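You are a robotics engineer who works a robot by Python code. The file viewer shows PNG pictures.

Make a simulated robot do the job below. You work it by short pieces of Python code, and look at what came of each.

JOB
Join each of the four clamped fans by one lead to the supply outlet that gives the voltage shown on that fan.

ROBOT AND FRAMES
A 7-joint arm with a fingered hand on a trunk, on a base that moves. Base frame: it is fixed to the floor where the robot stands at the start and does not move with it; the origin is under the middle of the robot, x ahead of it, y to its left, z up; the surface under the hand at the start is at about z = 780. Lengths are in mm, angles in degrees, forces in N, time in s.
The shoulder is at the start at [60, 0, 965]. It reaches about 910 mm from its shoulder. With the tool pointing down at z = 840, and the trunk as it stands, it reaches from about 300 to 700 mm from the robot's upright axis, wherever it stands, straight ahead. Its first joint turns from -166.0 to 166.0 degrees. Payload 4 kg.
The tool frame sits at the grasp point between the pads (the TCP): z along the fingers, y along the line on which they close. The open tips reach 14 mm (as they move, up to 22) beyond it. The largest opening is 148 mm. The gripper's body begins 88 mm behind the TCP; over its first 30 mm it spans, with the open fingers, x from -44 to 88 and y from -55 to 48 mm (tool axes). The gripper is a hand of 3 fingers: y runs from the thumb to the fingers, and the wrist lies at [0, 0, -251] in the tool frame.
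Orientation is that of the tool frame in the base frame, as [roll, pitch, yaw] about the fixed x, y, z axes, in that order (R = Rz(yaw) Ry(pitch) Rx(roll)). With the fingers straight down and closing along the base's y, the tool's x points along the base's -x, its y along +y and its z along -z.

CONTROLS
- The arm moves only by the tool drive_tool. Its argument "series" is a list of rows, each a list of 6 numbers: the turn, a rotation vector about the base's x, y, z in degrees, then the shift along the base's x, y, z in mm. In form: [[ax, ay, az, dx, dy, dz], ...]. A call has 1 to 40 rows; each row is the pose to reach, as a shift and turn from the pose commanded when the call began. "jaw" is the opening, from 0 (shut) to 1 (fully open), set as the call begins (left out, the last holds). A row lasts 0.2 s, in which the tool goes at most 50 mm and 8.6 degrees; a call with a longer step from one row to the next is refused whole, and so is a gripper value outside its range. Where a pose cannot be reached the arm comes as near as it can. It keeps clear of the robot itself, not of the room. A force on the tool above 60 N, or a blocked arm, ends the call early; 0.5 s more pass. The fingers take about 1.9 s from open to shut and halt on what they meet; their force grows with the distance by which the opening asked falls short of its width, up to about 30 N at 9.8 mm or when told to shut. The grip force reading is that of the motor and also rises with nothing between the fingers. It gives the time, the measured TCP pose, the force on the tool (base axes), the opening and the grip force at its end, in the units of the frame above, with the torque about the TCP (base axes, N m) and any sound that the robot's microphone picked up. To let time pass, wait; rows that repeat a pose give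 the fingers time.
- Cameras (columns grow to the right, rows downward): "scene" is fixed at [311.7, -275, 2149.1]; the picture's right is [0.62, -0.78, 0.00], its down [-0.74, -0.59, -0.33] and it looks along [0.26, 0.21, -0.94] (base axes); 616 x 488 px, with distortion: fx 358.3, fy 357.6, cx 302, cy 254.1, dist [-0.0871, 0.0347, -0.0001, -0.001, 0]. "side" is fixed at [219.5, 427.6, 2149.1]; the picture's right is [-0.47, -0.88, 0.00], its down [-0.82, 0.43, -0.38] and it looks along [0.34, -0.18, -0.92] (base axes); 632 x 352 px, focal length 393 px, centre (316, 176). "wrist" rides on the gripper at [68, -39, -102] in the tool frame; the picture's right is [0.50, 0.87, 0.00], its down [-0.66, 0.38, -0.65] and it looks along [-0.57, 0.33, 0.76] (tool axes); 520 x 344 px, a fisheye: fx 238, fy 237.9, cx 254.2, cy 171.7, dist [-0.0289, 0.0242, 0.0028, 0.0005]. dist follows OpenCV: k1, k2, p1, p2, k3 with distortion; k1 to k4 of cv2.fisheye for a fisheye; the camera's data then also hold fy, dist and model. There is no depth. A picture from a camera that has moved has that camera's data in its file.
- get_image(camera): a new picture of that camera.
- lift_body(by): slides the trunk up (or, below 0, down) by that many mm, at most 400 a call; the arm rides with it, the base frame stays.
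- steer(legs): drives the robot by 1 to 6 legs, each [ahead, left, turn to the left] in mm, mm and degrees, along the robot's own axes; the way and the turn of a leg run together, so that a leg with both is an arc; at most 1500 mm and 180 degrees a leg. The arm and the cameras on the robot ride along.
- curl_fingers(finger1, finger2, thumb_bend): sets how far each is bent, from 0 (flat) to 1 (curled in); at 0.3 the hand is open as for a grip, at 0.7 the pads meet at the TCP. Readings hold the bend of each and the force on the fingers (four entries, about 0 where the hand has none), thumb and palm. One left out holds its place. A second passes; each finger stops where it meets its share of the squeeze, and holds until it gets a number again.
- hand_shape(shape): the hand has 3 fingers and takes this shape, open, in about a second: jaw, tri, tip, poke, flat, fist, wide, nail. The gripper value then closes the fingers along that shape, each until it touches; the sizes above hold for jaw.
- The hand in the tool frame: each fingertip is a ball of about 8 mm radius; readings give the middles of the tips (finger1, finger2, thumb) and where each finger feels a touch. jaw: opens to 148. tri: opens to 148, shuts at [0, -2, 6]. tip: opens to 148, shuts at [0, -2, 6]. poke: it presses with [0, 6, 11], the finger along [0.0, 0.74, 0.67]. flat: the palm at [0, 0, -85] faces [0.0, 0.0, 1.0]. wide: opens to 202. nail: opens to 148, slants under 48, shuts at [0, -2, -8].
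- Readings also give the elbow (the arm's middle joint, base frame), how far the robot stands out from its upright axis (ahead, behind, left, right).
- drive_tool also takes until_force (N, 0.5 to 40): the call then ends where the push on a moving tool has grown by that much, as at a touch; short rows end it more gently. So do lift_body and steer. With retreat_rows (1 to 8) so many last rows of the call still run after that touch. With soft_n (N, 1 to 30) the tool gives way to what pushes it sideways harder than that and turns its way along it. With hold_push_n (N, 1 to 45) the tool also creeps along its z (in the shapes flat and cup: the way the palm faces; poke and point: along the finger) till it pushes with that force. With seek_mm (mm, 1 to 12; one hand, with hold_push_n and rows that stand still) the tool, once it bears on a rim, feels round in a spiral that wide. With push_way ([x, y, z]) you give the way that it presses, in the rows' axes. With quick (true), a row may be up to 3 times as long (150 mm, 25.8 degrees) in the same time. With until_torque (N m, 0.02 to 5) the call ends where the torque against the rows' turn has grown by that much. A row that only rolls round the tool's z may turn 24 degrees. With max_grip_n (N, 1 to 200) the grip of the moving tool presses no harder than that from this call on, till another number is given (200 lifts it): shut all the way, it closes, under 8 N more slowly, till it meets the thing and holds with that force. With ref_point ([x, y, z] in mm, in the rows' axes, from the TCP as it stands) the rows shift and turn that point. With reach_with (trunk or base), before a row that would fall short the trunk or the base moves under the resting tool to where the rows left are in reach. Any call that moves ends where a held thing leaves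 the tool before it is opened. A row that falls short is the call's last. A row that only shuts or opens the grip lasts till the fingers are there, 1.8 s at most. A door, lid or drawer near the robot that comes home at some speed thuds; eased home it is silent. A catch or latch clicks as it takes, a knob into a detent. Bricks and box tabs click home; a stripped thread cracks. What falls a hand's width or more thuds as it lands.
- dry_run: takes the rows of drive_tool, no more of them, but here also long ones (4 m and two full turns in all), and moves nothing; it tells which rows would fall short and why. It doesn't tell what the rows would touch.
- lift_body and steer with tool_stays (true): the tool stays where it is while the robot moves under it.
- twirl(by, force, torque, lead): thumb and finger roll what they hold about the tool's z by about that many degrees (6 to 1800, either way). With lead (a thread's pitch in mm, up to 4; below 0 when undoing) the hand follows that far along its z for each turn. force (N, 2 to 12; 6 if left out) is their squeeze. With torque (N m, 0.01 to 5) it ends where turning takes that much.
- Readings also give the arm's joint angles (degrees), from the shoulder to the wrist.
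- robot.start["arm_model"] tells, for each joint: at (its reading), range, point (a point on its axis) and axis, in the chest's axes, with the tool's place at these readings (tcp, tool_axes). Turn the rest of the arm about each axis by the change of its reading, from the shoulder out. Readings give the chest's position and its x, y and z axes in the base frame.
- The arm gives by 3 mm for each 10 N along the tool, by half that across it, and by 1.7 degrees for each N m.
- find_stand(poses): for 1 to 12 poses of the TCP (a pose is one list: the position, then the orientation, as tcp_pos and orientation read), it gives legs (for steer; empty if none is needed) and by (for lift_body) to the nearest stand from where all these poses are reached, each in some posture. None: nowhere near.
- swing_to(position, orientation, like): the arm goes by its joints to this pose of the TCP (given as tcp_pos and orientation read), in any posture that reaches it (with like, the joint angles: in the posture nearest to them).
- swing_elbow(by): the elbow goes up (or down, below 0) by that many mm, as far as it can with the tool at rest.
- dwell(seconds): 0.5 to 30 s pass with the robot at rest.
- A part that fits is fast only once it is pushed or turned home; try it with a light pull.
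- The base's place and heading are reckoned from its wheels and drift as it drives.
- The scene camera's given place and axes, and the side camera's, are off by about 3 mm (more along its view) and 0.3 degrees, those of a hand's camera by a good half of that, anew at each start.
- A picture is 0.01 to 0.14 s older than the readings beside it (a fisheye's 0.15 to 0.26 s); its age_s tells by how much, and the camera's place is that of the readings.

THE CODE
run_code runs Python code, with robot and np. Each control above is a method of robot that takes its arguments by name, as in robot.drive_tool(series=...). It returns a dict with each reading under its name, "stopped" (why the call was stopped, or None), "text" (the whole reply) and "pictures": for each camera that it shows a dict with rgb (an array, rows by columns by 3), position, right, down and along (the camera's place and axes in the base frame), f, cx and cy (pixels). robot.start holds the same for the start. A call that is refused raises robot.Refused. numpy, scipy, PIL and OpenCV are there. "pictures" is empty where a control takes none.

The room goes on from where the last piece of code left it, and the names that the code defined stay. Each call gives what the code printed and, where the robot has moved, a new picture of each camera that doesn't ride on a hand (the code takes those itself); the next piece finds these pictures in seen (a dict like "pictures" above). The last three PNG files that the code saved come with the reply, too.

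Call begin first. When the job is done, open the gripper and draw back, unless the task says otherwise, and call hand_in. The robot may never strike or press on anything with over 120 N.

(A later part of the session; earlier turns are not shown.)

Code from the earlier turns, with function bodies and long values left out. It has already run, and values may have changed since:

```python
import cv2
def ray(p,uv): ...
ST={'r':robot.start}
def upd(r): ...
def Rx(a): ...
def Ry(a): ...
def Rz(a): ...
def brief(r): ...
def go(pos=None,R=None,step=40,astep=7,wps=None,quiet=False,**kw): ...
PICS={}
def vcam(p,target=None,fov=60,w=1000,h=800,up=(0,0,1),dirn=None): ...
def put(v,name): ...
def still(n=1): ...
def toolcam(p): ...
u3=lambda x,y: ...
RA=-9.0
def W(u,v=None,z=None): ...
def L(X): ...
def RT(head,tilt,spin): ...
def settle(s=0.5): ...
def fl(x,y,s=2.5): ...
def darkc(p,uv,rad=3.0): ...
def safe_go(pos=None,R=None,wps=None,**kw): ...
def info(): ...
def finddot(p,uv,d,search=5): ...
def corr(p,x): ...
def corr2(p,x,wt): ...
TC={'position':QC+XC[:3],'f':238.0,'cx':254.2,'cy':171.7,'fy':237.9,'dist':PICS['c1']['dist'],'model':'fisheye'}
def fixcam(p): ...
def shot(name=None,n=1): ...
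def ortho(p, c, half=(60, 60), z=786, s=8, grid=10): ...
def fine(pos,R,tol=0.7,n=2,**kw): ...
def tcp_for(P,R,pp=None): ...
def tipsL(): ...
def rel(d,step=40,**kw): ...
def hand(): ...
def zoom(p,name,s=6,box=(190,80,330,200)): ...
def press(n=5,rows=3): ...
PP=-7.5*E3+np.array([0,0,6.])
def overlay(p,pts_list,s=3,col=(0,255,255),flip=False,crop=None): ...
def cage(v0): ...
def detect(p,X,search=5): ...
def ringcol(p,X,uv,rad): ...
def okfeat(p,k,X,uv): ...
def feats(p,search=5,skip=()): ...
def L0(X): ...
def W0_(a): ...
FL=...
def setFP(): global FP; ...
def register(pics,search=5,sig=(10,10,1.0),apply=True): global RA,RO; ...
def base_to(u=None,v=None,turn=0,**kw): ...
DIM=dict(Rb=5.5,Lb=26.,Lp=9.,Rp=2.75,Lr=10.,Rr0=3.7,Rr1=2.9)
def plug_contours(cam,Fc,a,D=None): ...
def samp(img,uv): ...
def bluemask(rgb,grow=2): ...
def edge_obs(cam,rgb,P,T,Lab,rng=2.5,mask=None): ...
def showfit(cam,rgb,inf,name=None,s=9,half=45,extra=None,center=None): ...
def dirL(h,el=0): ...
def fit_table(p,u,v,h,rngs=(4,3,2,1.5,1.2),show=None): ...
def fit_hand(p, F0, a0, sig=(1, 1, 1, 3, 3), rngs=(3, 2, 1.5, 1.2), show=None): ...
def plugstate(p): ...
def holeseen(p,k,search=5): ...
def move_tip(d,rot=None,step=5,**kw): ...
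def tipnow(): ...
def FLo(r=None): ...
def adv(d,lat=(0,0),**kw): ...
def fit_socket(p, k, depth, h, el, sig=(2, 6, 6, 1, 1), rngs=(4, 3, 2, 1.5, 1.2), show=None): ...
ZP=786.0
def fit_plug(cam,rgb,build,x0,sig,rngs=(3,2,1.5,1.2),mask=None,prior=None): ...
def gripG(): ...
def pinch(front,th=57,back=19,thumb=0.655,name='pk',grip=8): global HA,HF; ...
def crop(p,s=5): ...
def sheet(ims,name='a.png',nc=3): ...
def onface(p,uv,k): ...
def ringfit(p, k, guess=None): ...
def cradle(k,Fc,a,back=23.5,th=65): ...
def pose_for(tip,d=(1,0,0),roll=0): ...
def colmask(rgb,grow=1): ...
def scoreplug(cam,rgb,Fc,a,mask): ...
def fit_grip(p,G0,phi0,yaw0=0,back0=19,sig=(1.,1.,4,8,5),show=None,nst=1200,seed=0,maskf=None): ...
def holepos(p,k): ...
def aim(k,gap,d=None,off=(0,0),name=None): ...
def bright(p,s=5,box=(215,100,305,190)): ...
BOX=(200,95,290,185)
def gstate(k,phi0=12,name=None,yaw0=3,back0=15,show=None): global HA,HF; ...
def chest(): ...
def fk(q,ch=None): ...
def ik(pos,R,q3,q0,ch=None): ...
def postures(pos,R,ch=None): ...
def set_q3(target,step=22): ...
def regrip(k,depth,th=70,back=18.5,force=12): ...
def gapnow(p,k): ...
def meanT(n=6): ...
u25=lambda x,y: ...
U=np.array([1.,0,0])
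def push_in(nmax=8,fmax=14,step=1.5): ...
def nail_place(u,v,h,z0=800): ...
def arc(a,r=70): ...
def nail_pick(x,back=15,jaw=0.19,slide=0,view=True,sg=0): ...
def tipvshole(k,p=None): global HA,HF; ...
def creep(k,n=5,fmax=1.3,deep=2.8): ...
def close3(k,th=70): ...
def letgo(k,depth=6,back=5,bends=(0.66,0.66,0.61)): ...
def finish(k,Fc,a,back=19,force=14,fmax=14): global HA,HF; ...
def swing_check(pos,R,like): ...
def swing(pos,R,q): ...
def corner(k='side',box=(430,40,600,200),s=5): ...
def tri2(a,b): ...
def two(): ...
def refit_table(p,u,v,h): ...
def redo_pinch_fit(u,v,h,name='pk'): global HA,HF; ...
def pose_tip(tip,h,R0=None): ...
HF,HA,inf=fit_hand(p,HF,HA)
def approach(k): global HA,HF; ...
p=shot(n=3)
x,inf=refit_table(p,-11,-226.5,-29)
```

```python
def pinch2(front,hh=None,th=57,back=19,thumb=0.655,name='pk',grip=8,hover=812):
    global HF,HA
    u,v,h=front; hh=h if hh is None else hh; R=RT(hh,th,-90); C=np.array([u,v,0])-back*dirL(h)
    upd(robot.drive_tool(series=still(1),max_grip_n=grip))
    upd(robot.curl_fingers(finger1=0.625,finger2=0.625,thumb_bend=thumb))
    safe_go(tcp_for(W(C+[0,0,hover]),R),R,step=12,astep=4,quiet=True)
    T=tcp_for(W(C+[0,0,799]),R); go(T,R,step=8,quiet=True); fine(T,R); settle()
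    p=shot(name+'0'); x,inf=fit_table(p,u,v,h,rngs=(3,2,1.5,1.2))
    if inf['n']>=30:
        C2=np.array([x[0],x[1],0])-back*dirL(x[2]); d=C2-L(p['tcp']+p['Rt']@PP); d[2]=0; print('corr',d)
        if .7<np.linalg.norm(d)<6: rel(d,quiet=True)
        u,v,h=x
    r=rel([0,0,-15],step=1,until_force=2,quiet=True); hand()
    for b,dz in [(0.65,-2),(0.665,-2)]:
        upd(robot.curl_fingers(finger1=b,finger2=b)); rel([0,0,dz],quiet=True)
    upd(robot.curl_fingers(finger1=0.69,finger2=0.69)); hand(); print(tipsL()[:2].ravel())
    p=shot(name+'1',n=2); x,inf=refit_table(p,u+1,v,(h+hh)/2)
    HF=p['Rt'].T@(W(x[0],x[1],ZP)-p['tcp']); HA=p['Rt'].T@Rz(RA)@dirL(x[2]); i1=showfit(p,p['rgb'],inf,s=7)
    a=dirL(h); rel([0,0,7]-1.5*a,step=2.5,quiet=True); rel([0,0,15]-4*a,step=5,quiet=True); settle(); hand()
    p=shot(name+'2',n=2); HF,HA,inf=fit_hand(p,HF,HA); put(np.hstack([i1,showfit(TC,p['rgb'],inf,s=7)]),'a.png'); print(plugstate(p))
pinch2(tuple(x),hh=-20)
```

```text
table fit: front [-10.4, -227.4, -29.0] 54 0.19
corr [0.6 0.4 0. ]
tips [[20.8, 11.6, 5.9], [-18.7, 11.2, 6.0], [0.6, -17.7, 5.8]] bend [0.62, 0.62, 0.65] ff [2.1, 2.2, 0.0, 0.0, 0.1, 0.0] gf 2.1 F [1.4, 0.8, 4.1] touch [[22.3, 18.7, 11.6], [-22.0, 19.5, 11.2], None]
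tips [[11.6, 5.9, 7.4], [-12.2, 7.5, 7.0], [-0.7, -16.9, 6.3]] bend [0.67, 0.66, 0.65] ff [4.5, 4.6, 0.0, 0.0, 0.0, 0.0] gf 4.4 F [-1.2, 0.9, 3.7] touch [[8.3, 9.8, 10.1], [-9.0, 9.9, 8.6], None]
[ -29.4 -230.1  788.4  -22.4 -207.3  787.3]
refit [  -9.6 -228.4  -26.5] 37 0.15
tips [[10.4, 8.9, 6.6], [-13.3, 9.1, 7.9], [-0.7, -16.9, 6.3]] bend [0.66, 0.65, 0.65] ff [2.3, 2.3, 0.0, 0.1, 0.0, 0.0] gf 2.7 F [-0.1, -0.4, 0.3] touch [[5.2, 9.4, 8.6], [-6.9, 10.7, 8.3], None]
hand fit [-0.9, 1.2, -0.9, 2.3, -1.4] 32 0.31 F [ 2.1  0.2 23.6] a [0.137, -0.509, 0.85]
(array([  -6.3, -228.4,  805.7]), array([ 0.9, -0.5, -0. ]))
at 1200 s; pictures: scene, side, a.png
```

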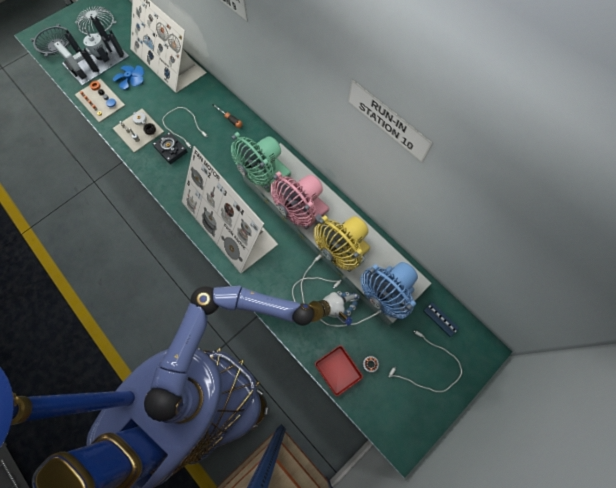

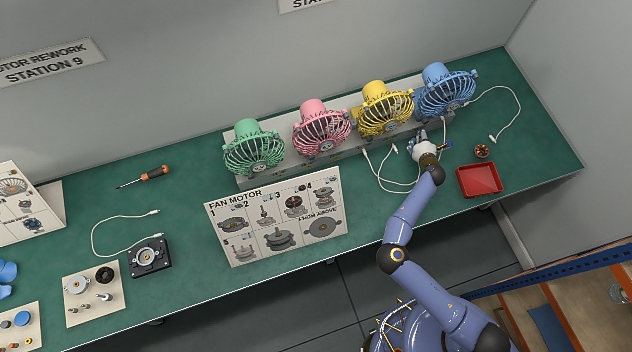

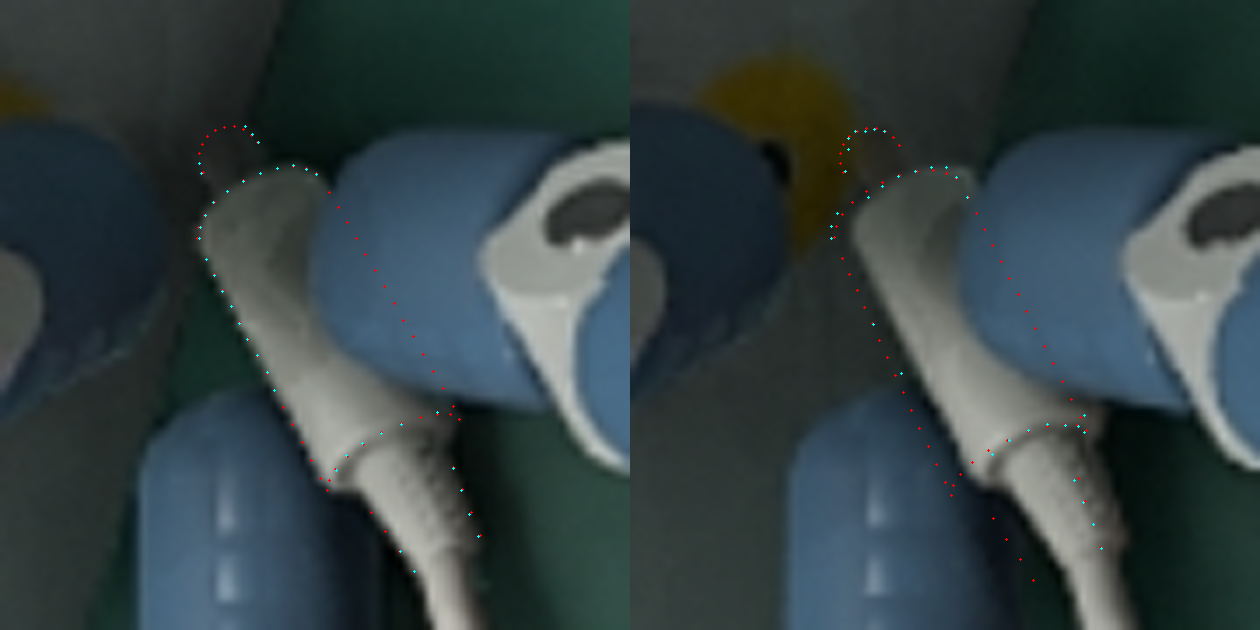

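```python
def refit_hand(p,F0,a0,n=14,seed=0):
    rg=np.random.default_rng(seed); best=None
    for i in range(n):
        d=np.zeros(3) if i==0 else rg.normal(size=3)*[.6,1.5,1.0]
        da=np.zeros(3) if i==0 else rg.normal(size=3)*.04
        a1=a0+da; a1/=np.linalg.norm(a1); e1=np.cross(a1,[1,0,0]); e1/=np.linalg.norm(e1); e2=np.cross(a1,e1); G0=F0-16*a0+d
        def build(x):
            a=a1+np.radians(x[3])*e1+np.radians(x[4])*e2; a/=np.linalg.norm(a); return G0+x[:3]+16*a,a
        x,inf=fit_plug(TC,p['rgb'],build,np.zeros(5),np.array((1,1,1,3,3.)),(3,2,1.5,1.2)); Fc,a=build(x)
        s=inf['n']-40*inf['rms']-.5*np.sum((Fc-16*a-(F0-16*a0))**2)
        if best is None or s>best[0]: best=(s,Fc,a,inf)
    s,Fc,a,inf=best; print('refit hand F',Fc,'a',np.round(a,3).tolist(),inf['n'],round(inf['rms'],2)); return Fc,a,inf
p1=PICS['pk1']; x,_=refit_table(p1,-9.6,-228.4,-26.5)
dt=(np.array(ST['r']['fingertips'])[:2].mean(0)-p1['tips'][:2].mean(0)); print(dt)
F0=p1['Rt'].T@(W(x[0],x[1],ZP)-p1['tcp'])+dt; A0=p1['Rt'].T@Rz(RA)@dirL(x[2])
p=shot(n=3); HF,HA,inf=refit_hand(p,F0,A0); print(plugstate(p)); put(showfit(TC,p['rgb'],inf,s=7),'a.png')
```

```text
refit [  -9.6 -228.3  -26.4] 37 0.15
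[-1.2  2.3  0. ]
refit hand F [ 2.2  1.7 25.4] a [0.11, -0.527, 0.842] 44 0.17
(array([  -5.6, -228.5,  803.7]), array([ 0.9, -0.4, -0. ]))
at 1200 s; pictures: a.png
```

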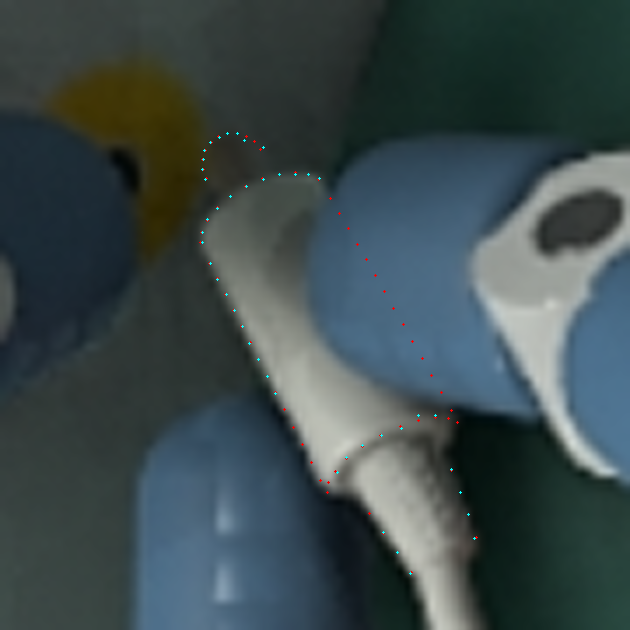

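```python
def creep(k,n=6,fmax=1.5,deep=2.3,step=1.5):
    ims=[]
    for i in range(n):
        im,t,f,h=tipvshole(k); ims.append(im)
        if -FLo()[0]>fmax or t[0]-FL[k][0]>deep or i==n-1 or max(ST['r']['finger forces'][:2])<.5: break
        far=t[0]-FL[k][0]<-1
        adv(step,(np.clip(h[1]-t[1],-1,1)*.7,np.clip(h[2]-t[2],-1.5,1.5)*.7) if far else (0,0))
    put(np.hstack(ims[-4:]),'a.png')
P,R=pose_tip((-8,-221.3,808.6),0); go(P,R,step=6,astep=5,quiet=True); settle(); hand()
p=shot(n=2); HF,HA,inf=fit_hand(p,HF,HA); aim('o24',3,U); creep('o24')
```

```text
tips [[10.4, 8.9, 6.6], [-13.4, 9.8, 8.2], [-0.7, -16.9, 6.3]] bend [0.66, 0.65, 0.65] ff [2.3, 2.3, 0.0, 0.0, 0.0, 0.0] gf 2.2 F [0.2, 0.8, -0.6] touch [[4.9, 9.8, 9.0], [-7.4, 12.0, 9.3], None]
hand fit [0.1, 0.1, -0.1, -0.6, -0.4] 44 0.17 F [ 2.4  1.7 25.2] a [0.117, -0.536, 0.836]
tip [  -9.8 -220.9  809.4] dir [100.   -1.   -0.6] hole [   0.  -221.9  809.9] move [ 6.8 -1.   0.6] rot [ 0. -0.  0.]
hand fit [-0.1, 0.0, 0.1, -0.7, -0.2] 44 0.15 F [ 2.5  1.6 25.2] a [0.121, -0.546, 0.829]
   tip [  -2.4 -222.8  809.2] dir [100.   -1.5   0.7] tip on face [   0.  -220.8  806.3] hole [   0.  -221.3  808.5] F [-0.2  0.   0.1]
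tip [  -2.  -223.   809.7] F [-0.3 -0.  -0.1] tips [ 10.4   8.9   6.6 -13.4   9.8   8.2  -0.7 -16.9   6.3] ff [1.9 2.  0.1]  
hand fit [0.1, 0.2, -0.2, -2.8, 1.1] 43 0.15 F [ 2.3  1.1 24.6] a [0.102, -0.588, 0.803]
   tip [  -1.7 -222.6  810.8] dir [99.8  0.3  5.6] tip on face [   0.  -221.2  808.9] hole [   0.  -221.3  808.8] F [-0.3 -0.  -0.1]
tip [  -0.4 -221.2  809.3] F [-0.8 -0.2  0.1] tips [ 11.3  10.5   7.5 -13.4   9.8   8.2  -0.7 -16.9   6.3] ff [2.6 2.2 0.1]  
hand fit [0.1, 0.2, -0.3, -1.5, -1.5] 46 0.2 F [ 2.8  1.  24. ] a [0.129, -0.607, 0.784]
   tip [  -0.6 -222.5  809.4] dir [99.6 -2.3  8.1] tip on face [   0.  -221.9  808.6] hole [   0.  -222.   808.2] F [-0.8 -0.2  0.1]
tip [   0.1 -221.2  809.1] F [-1.8 -0.3  0. ] tips [ 11.3  10.5   7.5 -13.4   9.8   8.2  -0.7 -16.9   6.3] ff [2.7 2.3 0.1]  
hand fit [-0.1, 0.2, -0.1, -1.0, -1.0] 44 0.23 F [ 3.   1.  23.7] a [0.147, -0.618, 0.772]
   tip [  -0.3 -222.4  809.5] dir [99.4 -4.3  9.7] tip on face [   0.  -222.1  809.2] hole [   0.  -221.3  807.7] F [-1.8 -0.3  0. ]
at 1206 s; pictures: scene, side, a.png
```

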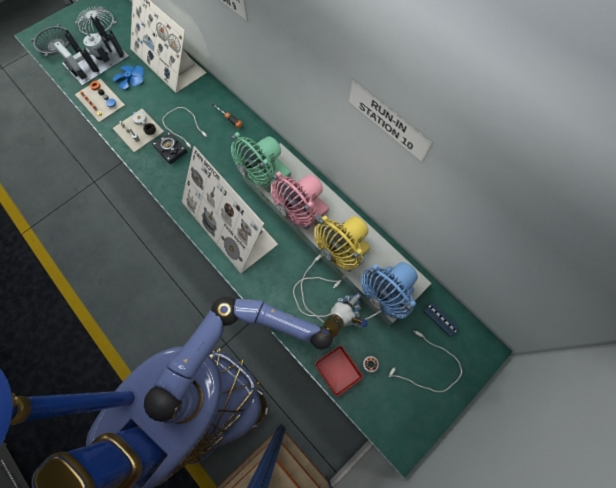

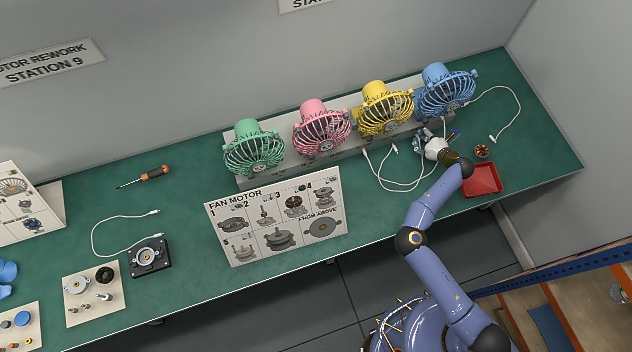

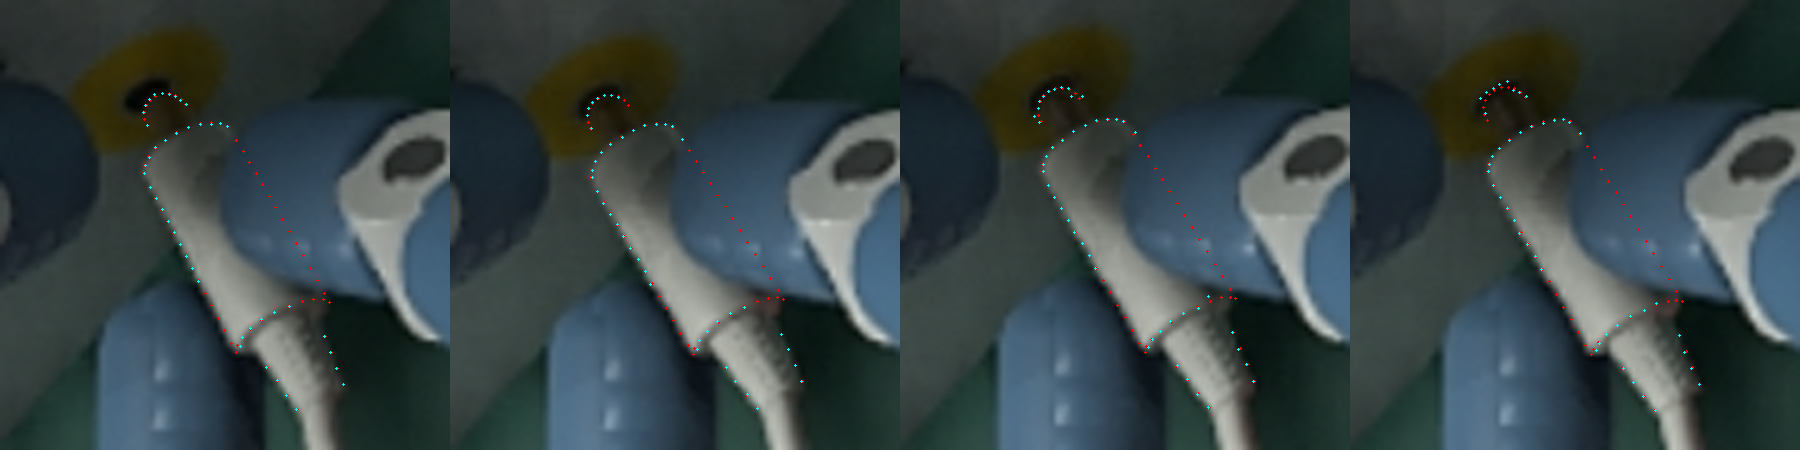

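```python
adv(0.6,(-0.3,1.8)); im,t,f,h=tipvshole('o24'); p=shot(n=4)
Fc,a,x=fit_socket(p,'o24',2,0,3,sig=(1.5,4,4,.5,.5),rngs=(3,2,1.5,1.2))
put(np.hstack([bright(p,s=12,box=(230,100,290,160)),cv2.resize(im,(720,720))]),'a.png')
```

```text
tip [   1.  -223.7  810.9] F [-2.  -0.1  0. ] tips [  9.8   9.8   7.2 -13.4   9.8   8.2  -0.7 -16.9   6.3] ff [2.6 2.6 0. ]  
hand fit [-0.3, 0.6, -0.0, 1.2, 0.4] 46 0.24 F [ 2.6  1.8 23.9] a [0.139, -0.602, 0.786]
   tip [   0.8 -222.8  810.4] dir [99.7 -3.4  7.6] tip on face [   0.  -223.4  811.3] hole [   0.  -222.2  809. ] F [-2.  -0.1  0. ]
socket fit depth,head,elev,dv,dz [2.4, -2.7, 6.1, -0.0, 0.2] 46 0.25
at 1207 s; pictures: scene, side, a.png
```

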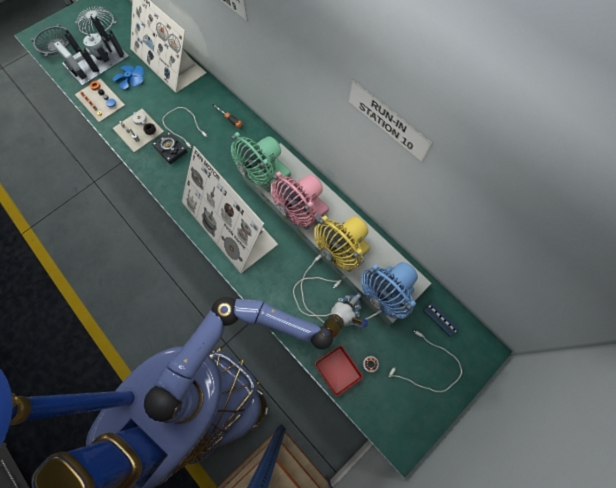

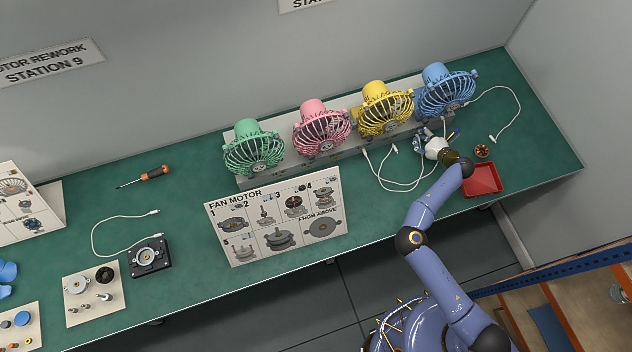

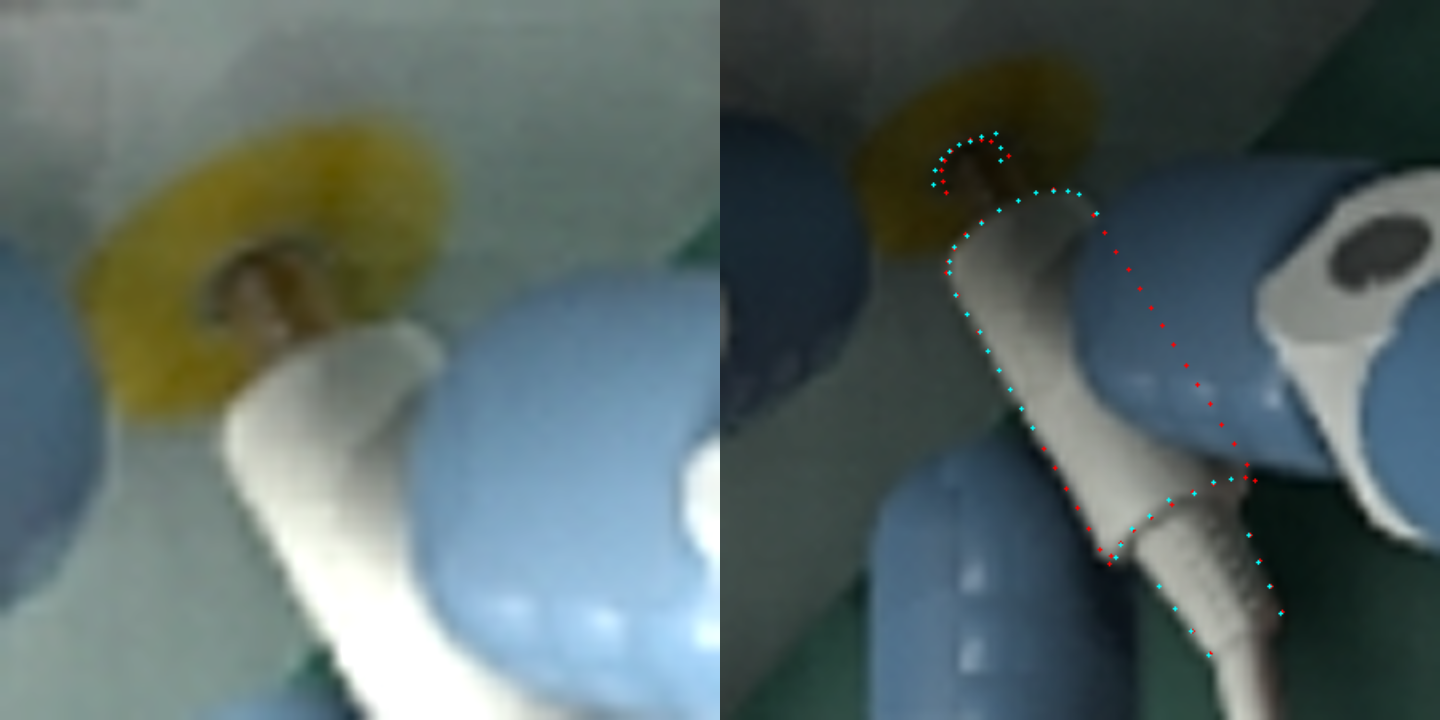

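```python
def rest(k,push=1.0,down=(-2,)):
    adv(push,(0,0))
    for d in down: adv(0.2,(0,d))
    upd(robot.curl_fingers(finger1=0.645,finger2=0.635)); upd(robot.curl_fingers(finger1=0.62,finger2=0.62)); rel([-8,0,0],step=3,quiet=True); settle(); hand()
    p=shot('rs',n=3); best=None
    for h0 in(-10,0,10):
        for e0 in(8,16,24):
            def build(x):
                a=dirL(x[1],x[2]); tip=np.array(FL[k])+[x[0],x[3],x[4]]; return W(tip-DIM['Lp']*a),Rz(RA)@a
            x,inf=fit_plug(p,p['rgb'],build,[2.3,h0,e0,0,0],np.array((1.5,6,6,.8,.8)),(4,3,2,1.5,1.2)); s=inf['n']-40*inf['rms']
            if best is None or s>best[0]: best=(s,x,inf,build(x))
    s,x,inf,(Fc,a)=best; print('rest depth,head,elev,dv,dz',np.round(x,1),inf['n'],round(inf['rms'],2))
    put(np.hstack([showfit(p,p['rgb'],inf,s=6)[:540],cv2.resize(p['rgb'],(816,540))]),'a.png'); return L(Fc),a@Rz(RA),x
Fc,a,x=rest('o24')
```

```text
tip [   2.8 -222.1  810.9] F [-3.3 -0.2 -0.1] tips [ 10.2  10.6   6.7 -13.4   9.8   8.2  -0.7 -16.9   6.3] ff [3.  2.6 0. ]  
tip [   2.1 -222.3  808.9] F [-3.3 -0.3  0. ] tips [ 10.2  10.6   6.7 -13.4   9.8   8.2  -0.7 -16.9   6.3] ff [2.9 2.5 0. ]  
tips [[20.8, 11.6, 6.6], [-19.8, 12.0, 7.3], [-0.7, -16.9, 6.3]] bend [0.62, 0.62, 0.65] ff [0.0, 0.1, 0.1, 0.0, 0.1, 0.0] gf 0.1 F [0.1, -0.5, 0.9] touch None
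rest depth,head,elev,dv,dz [ 2.  -5.2 10.2 -0.7  0.1] 68 0.24
at 1212 s; pictures: scene, side, a.png
```

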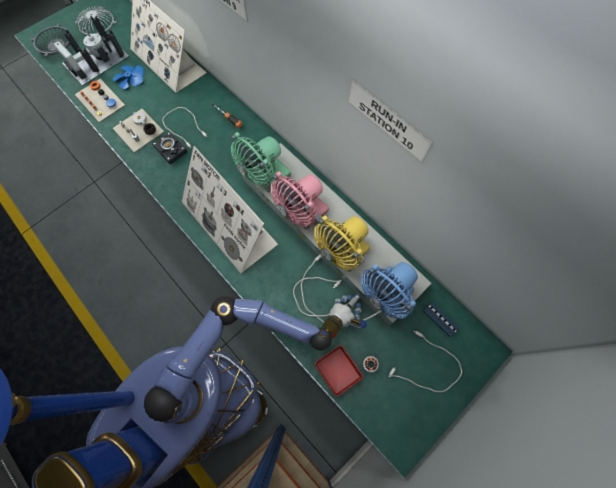

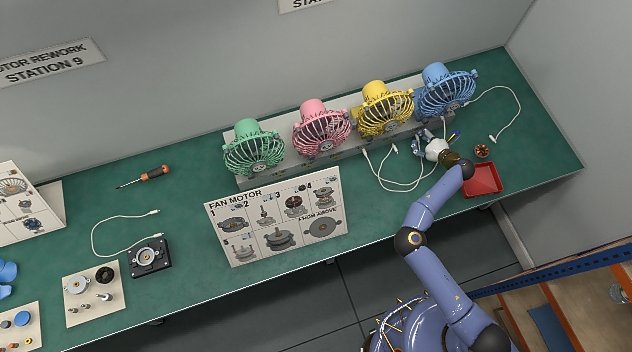

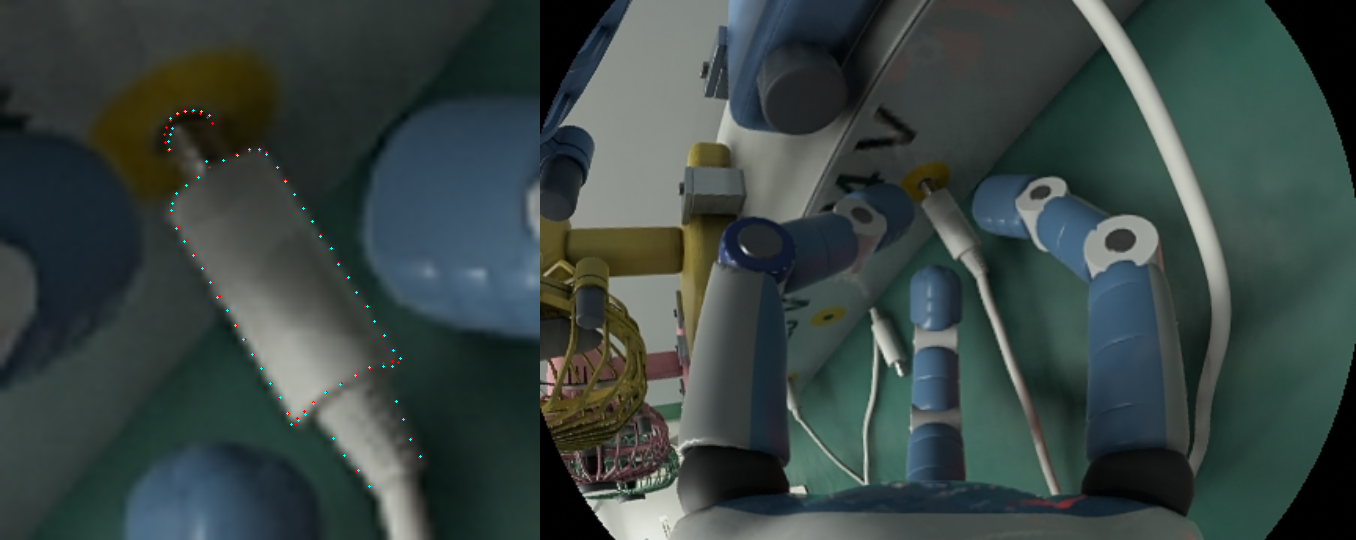

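```python
ims=cradle('o24',Fc,a,back=24); hand(); print(FLo())
t=tipsL()[:2].mean(0); print(t); put(np.hstack(ims),'a.png')
```

```text
[ -32.4 -236.2  797.   -31.8 -195.6  796.3] False
[ -31.1 -231.9  795.4  -31.3 -201.4  795.1]
tips [[8.6, 6.2, 4.2], [-10.0, 5.5, 4.5], [0.2, -26.0, 5.9]] bend [0.69, 0.68, 0.6] ff [0.4, 0.4, 0.0, 0.0, 0.0, 0.1] gf 0.5 F [-0.3, 0.0, -0.4] touch [[3.7, 1.0, 3.9], [-4.7, 1.9, 2.1], None]
[ -32.  -225.3  798.4  -31.3 -206.7  798.9]
move [ 1.2 -5.2  1.5]
[ -29.9 -231.8  799.4  -29.3 -212.   798.8]
socket fit depth,head,elev,dv,dz [2.5, -6.6, 2.6, -0.0, 0.8] 62 0.27
tips [[10.0, 6.2, 5.5], [-9.8, 6.5, 6.2], [0.2, -26.0, 5.9]] bend [0.68, 0.68, 0.6] ff [0.0, 0.1, 0.1, 0.0, 0.0, 0.1] gf 0.1 F [0.0, 0.0, 0.6] touch None
[0.1 0.1 0.1]
[ -29.6 -221.9  799.1]
at 1221 s; pictures: scene, side, a.png
```

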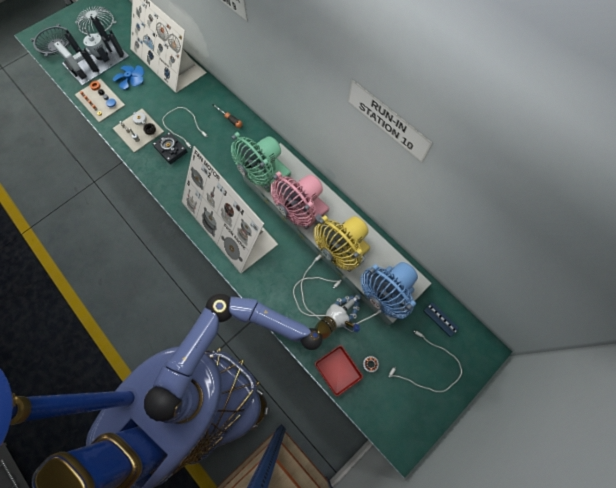

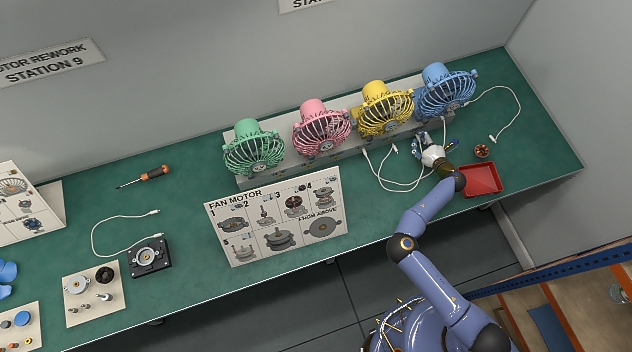

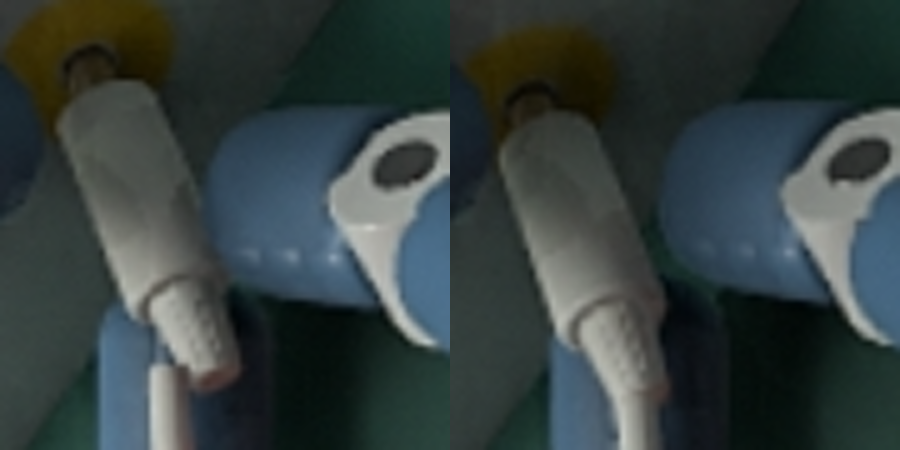

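```python
def shut3(k,back0=16.5):
    upd(robot.drive_tool(series=still(6),jaw=0,max_grip_n=6)); settle(); hand(); print(FLo()); i1=bright(shot(),box=BOX)
    upd(robot.drive_tool(series=still(4),jaw=0,max_grip_n=12)); settle(); hand(); print(FLo())
    p,inf=gstate(k,9,yaw0=0,back0=back0,show='b.png'); put(np.hstack([i1,bright(p,box=BOX)]),'a.png')
rel([0,2,-.5],quiet=True); settle(); shut3('o24')
```

```text
tips [[3.5, 2.6, 5.0], [-6.4, 3.5, 5.5], [0.4, -20.5, 6.5]] bend [0.71, 0.71, 0.63] ff [5.5, 5.0, 0.0, 0.0, 4.8, 0.0] gf 5.5 F [-0.1, 0.0, -0.7] touch [[1.2, -0.8, 6.0], [-3.2, -2.1, 4.6], [-0.8, -14.8, 7.4]]
[0.1 0.  0.1]
tips [[2.2, 3.4, 4.5], [-5.9, 2.8, 5.0], [-0.1, -20.0, 6.4]] bend [0.71, 0.71, 0.64] ff [11.0, 10.3, 0.0, 0.0, 9.7, 0.0] gf 11.7 F [0.2, -0.9, 0.1] touch [[-0.3, -1.0, 4.7], [-1.1, -0.2, 5.5], [-1.5, -13.7, 7.3]]
[ 0.2 -0.   0.1]
grip fit dx,dup,back,phi,yaw [-0.1, -0.0, 13.8, 9.5, 5.8] 39 0.19 score 174
   tip [  -0.7 -221.6  805.1] head -6.2 elev -15.2 F [ 0.2 -0.   0.1]
at 1226 s; pictures: scene, side, b.png, a.png
```

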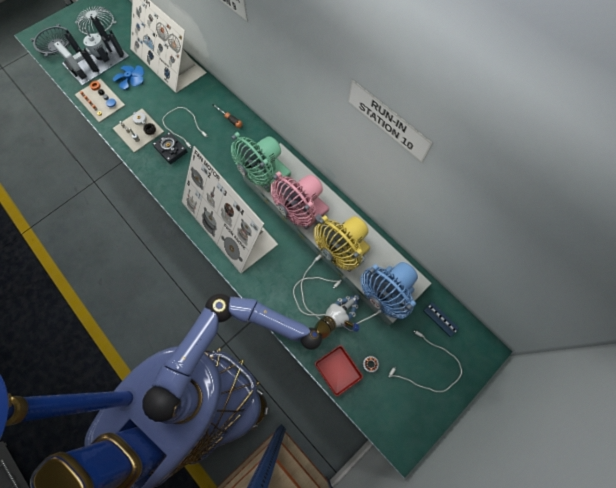

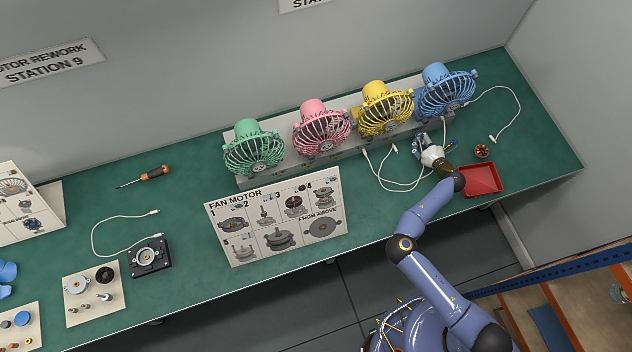

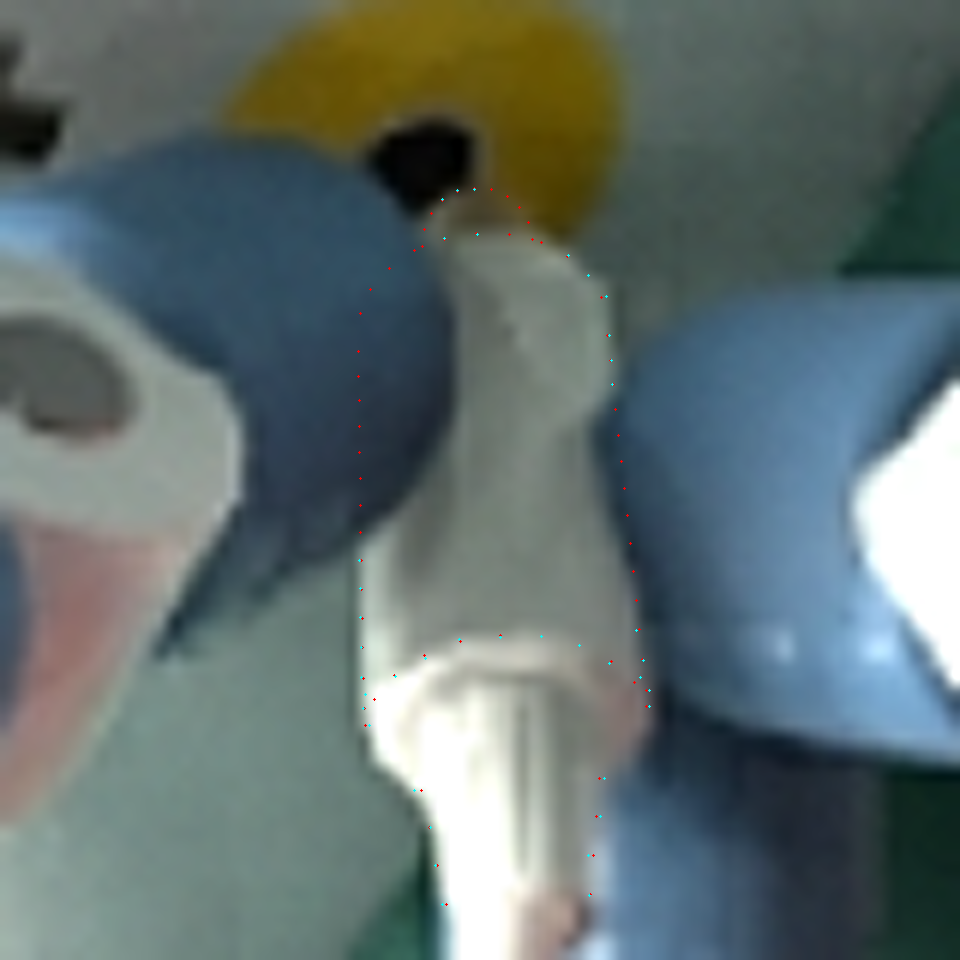

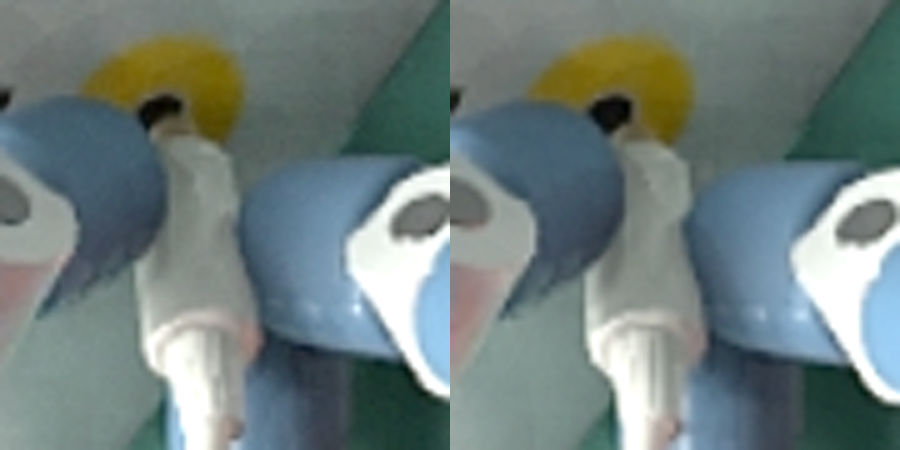

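```python
adv(-10,(0,3)); p,inf=gstate('o24',9,yaw0=5,back0=14)
wps=[pose_for((-50,-215,850),dirL(0,-8)),pose_for((-45,-150,872),U),pose_for((-30,-88,870.5),U)]
safe_go(wps=wps,step=10,astep=3,quiet=True); settle(); hand(); info()
p,inf=gstate('jY',9,yaw0=5,back0=14,show='b.png'); print(holepos(p,'jY')); register([p],search=6,apply=False)
put(cv2.resize(p['rgb'],None,fx=2,fy=2,interpolation=cv2.INTER_CUBIC),'a.png')
```

```text
tip [ -11.7 -221.8  809.1] F [-0.4  0.3 -0.4] tips [  2.2   3.4   4.5  -5.9   2.8   5.   -0.1 -20.    6.4] ff [11.  10.3  9.8]  
grip fit dx,dup,back,phi,yaw [0.2, 0.1, 13.5, 9.5, 6.2] 36 0.18 score 167
   tip [ -11.6 -222.4  808.9] head -6.7 elev -15.1 F [-0.4  0.3 -0.4]
tips [[2.2, 3.4, 4.5], [-4.4, 3.3, 5.4], [-0.1, -20.0, 6.4]] bend [0.72, 0.71, 0.64] ff [11.4, 10.7, 0.1, 0.0, 9.8, 0.0] gf 12.0 F [-1.3, -0.3, -0.5] touch [[0.0, -0.1, 5.1], [-2.3, 0.0, 5.0], [-1.0, -13.6, 7.6]]
L tcp [-59.3 -88.3 863.6] elbow [-471.3  149.3  982.1] wrist [-305.5 -115.4  904.2] q [-35.2, 88.9, -75.5, 108.6, -1.2, -69.7, -100.9] base [-73.2, 13.3, -0.3]
grip fit dx,dup,back,phi,yaw [-0.2, 0.0, 13.1, 8.4, 7.2] 42 0.27 score 165
   tip [-30.  -87.2 869.7] head -1.0 elev -1.1 F [-0.2 -0.1 -0.4]
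[ 15.  -88.4 871. ]
reg ['o6', 'o9', 'o18', 'jY', 'jP'] [2.17, 0.47, 0.23] res med/max 0.09 0.62
at 1232 s; pictures: scene, side, b.png, a.png
```

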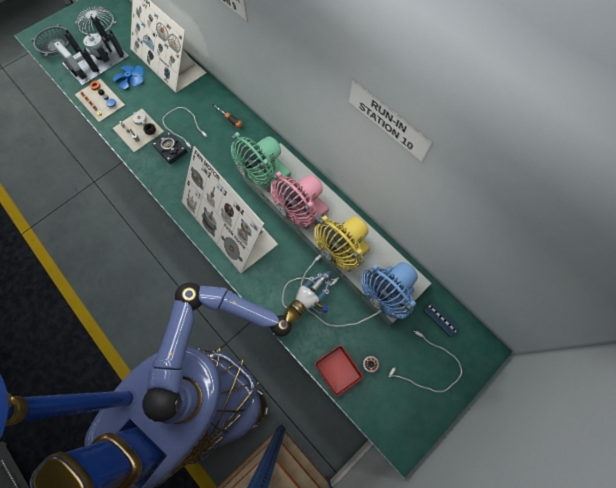

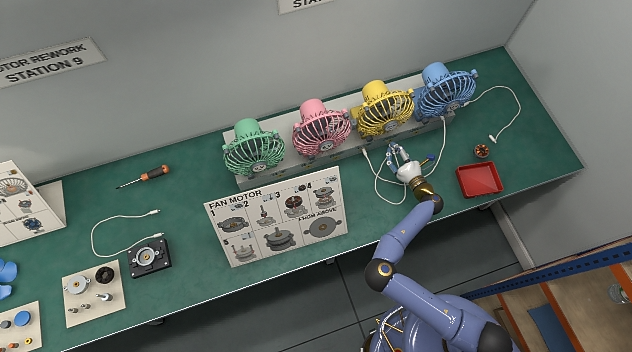

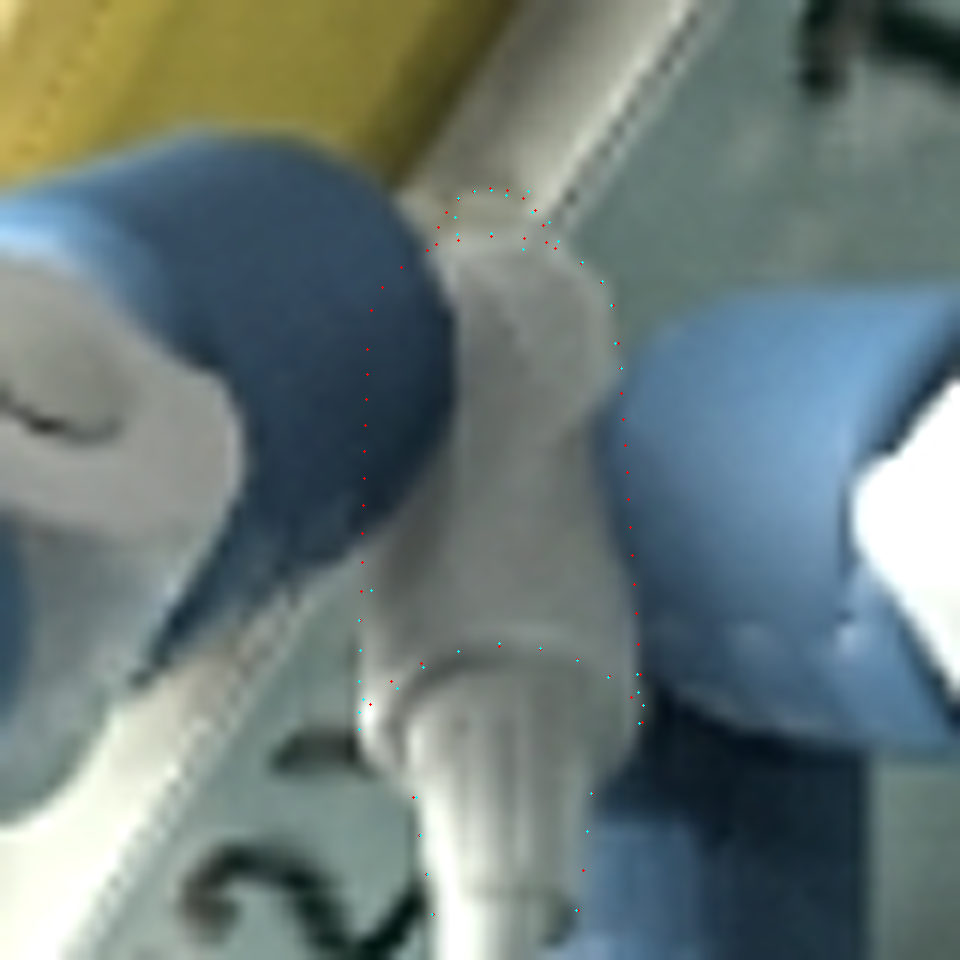

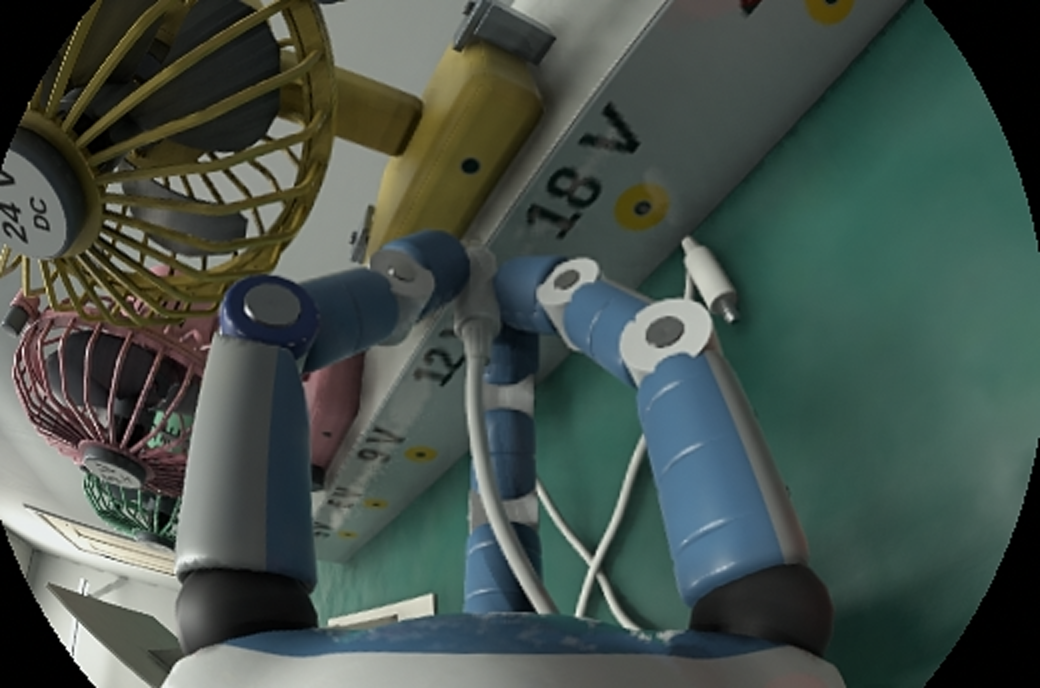

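```python
register([p],search=6)
def fan_aim(k,yaw0,back0,phi0=9):
    aim(k,26,U); gstate(k,phi0,yaw0=yaw0,back0=back0)
    aim(k,14,U); gstate(k,phi0,yaw0=yaw0,back0=back0)
    aim(k,7,U); p,inf=gstate(k,phi0,yaw0=yaw0,back0=back0); h=holepos(p,k); print('hole',h); ims=[bright(p,box=BOX)]
    t=tipnow(); adv(4,tuple(np.clip((h-t)[1:],-1,1)*.6))
    for i in range(4):
        adv(1.5)
        if -FLo()[0]>1.8 or tipnow()[0]>FL[k][0]+2.2: break
    ims.append(bright(shot(n=2),box=BOX)); put(np.hstack(ims),'a.png'); info()
fan_aim('jY',6,13.5)
```

```text
reg ['o6', 'o9', 'o18', 'jY', 'jP'] [2.17, 0.47, 0.23] res med/max 0.09 0.62
tip [-31.9 -87.5 869.7] dir [100.   -2.1  -1.8] hole [ 15.  -88.1 870.5] move [20.9 -0.6  0.8] rot [ 0.  -1.1  1.2]
grip fit dx,dup,back,phi,yaw [-0.3, 0.1, 13.2, 9.1, 7.7] 35 0.23 score 155
   tip [-13.  -90.  871.8] head -0.6 elev 0.7 F [-0. -0. -0.]
tip [-13.  -90.  871.8] dir [100.   -1.1   1.2] hole [ 15.  -88.8 870.8] move [14.   1.2 -1. ] rot [-0.  0.  0.]
grip fit dx,dup,back,phi,yaw [-0.3, 0.0, 12.4, 9.4, 8.9] 28 0.23 score 140
   tip [  2.6 -88.5 869.5] head -1.9 elev 1.0 F [-0.1 -0.1 -0.3]
tip [  2.6 -88.5 869.5] dir [99.9 -3.3  1.7] hole [ 15.  -88.7 869.5] move [ 5.4 -0.1  0.1] rot [-0.   1.   1.9]
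grip fit dx,dup,back,phi,yaw [-0.3, -0.0, 13.1, 8.3, 7.2] 27 0.22 score 123
   tip [  7.9 -87.9 870.3] head 1.9 elev -1.1 F [-0.3 -0.1 -0.3]
hole [ 15.  -87.9 871. ]
tip [ 11.  -86.6 870. ] F [ 0.1  0.2 -0.4] tips [  2.2   3.4   4.5  -4.4   3.3   5.4  -0.1 -20.    6.4] ff [11.4 10.8 10. ]  
tip [ 12.3 -88.7 869. ] F [-0.1 -0.1 -0.3] tips [  2.2   3.4   4.5  -4.4   3.3   5.4  -0.1 -20.    6.4] ff [11.4 10.8 10. ]  
tip [ 12.  -88.1 870. ] F [-1.  -0.3  0.6] tips [  2.2   3.4   4.5  -4.4   3.3   5.4  -0.1 -20.    6.4] ff [11.4 10.9 11. ]  
tip [ 14.1 -88.6 870.7] F [-3.4 -1.1  1.1] tips [  2.2   3.4   4.5  -4.4   3.3   5.4   0.5 -18.1   6. ] ff [12.8 11.4 11.8]  
L tcp [-15.2 -91.2 864. ] elbow [-449.5  119.8  983.1] wrist [-259.9 -130.5  903.7] q [-28.7, 89.7, -76.3, 96.5, -3.0, -67.1, -100.3] base [-73.2, 13.3, -0.3]
at 1240 s; pictures: scene, side, a.png
```

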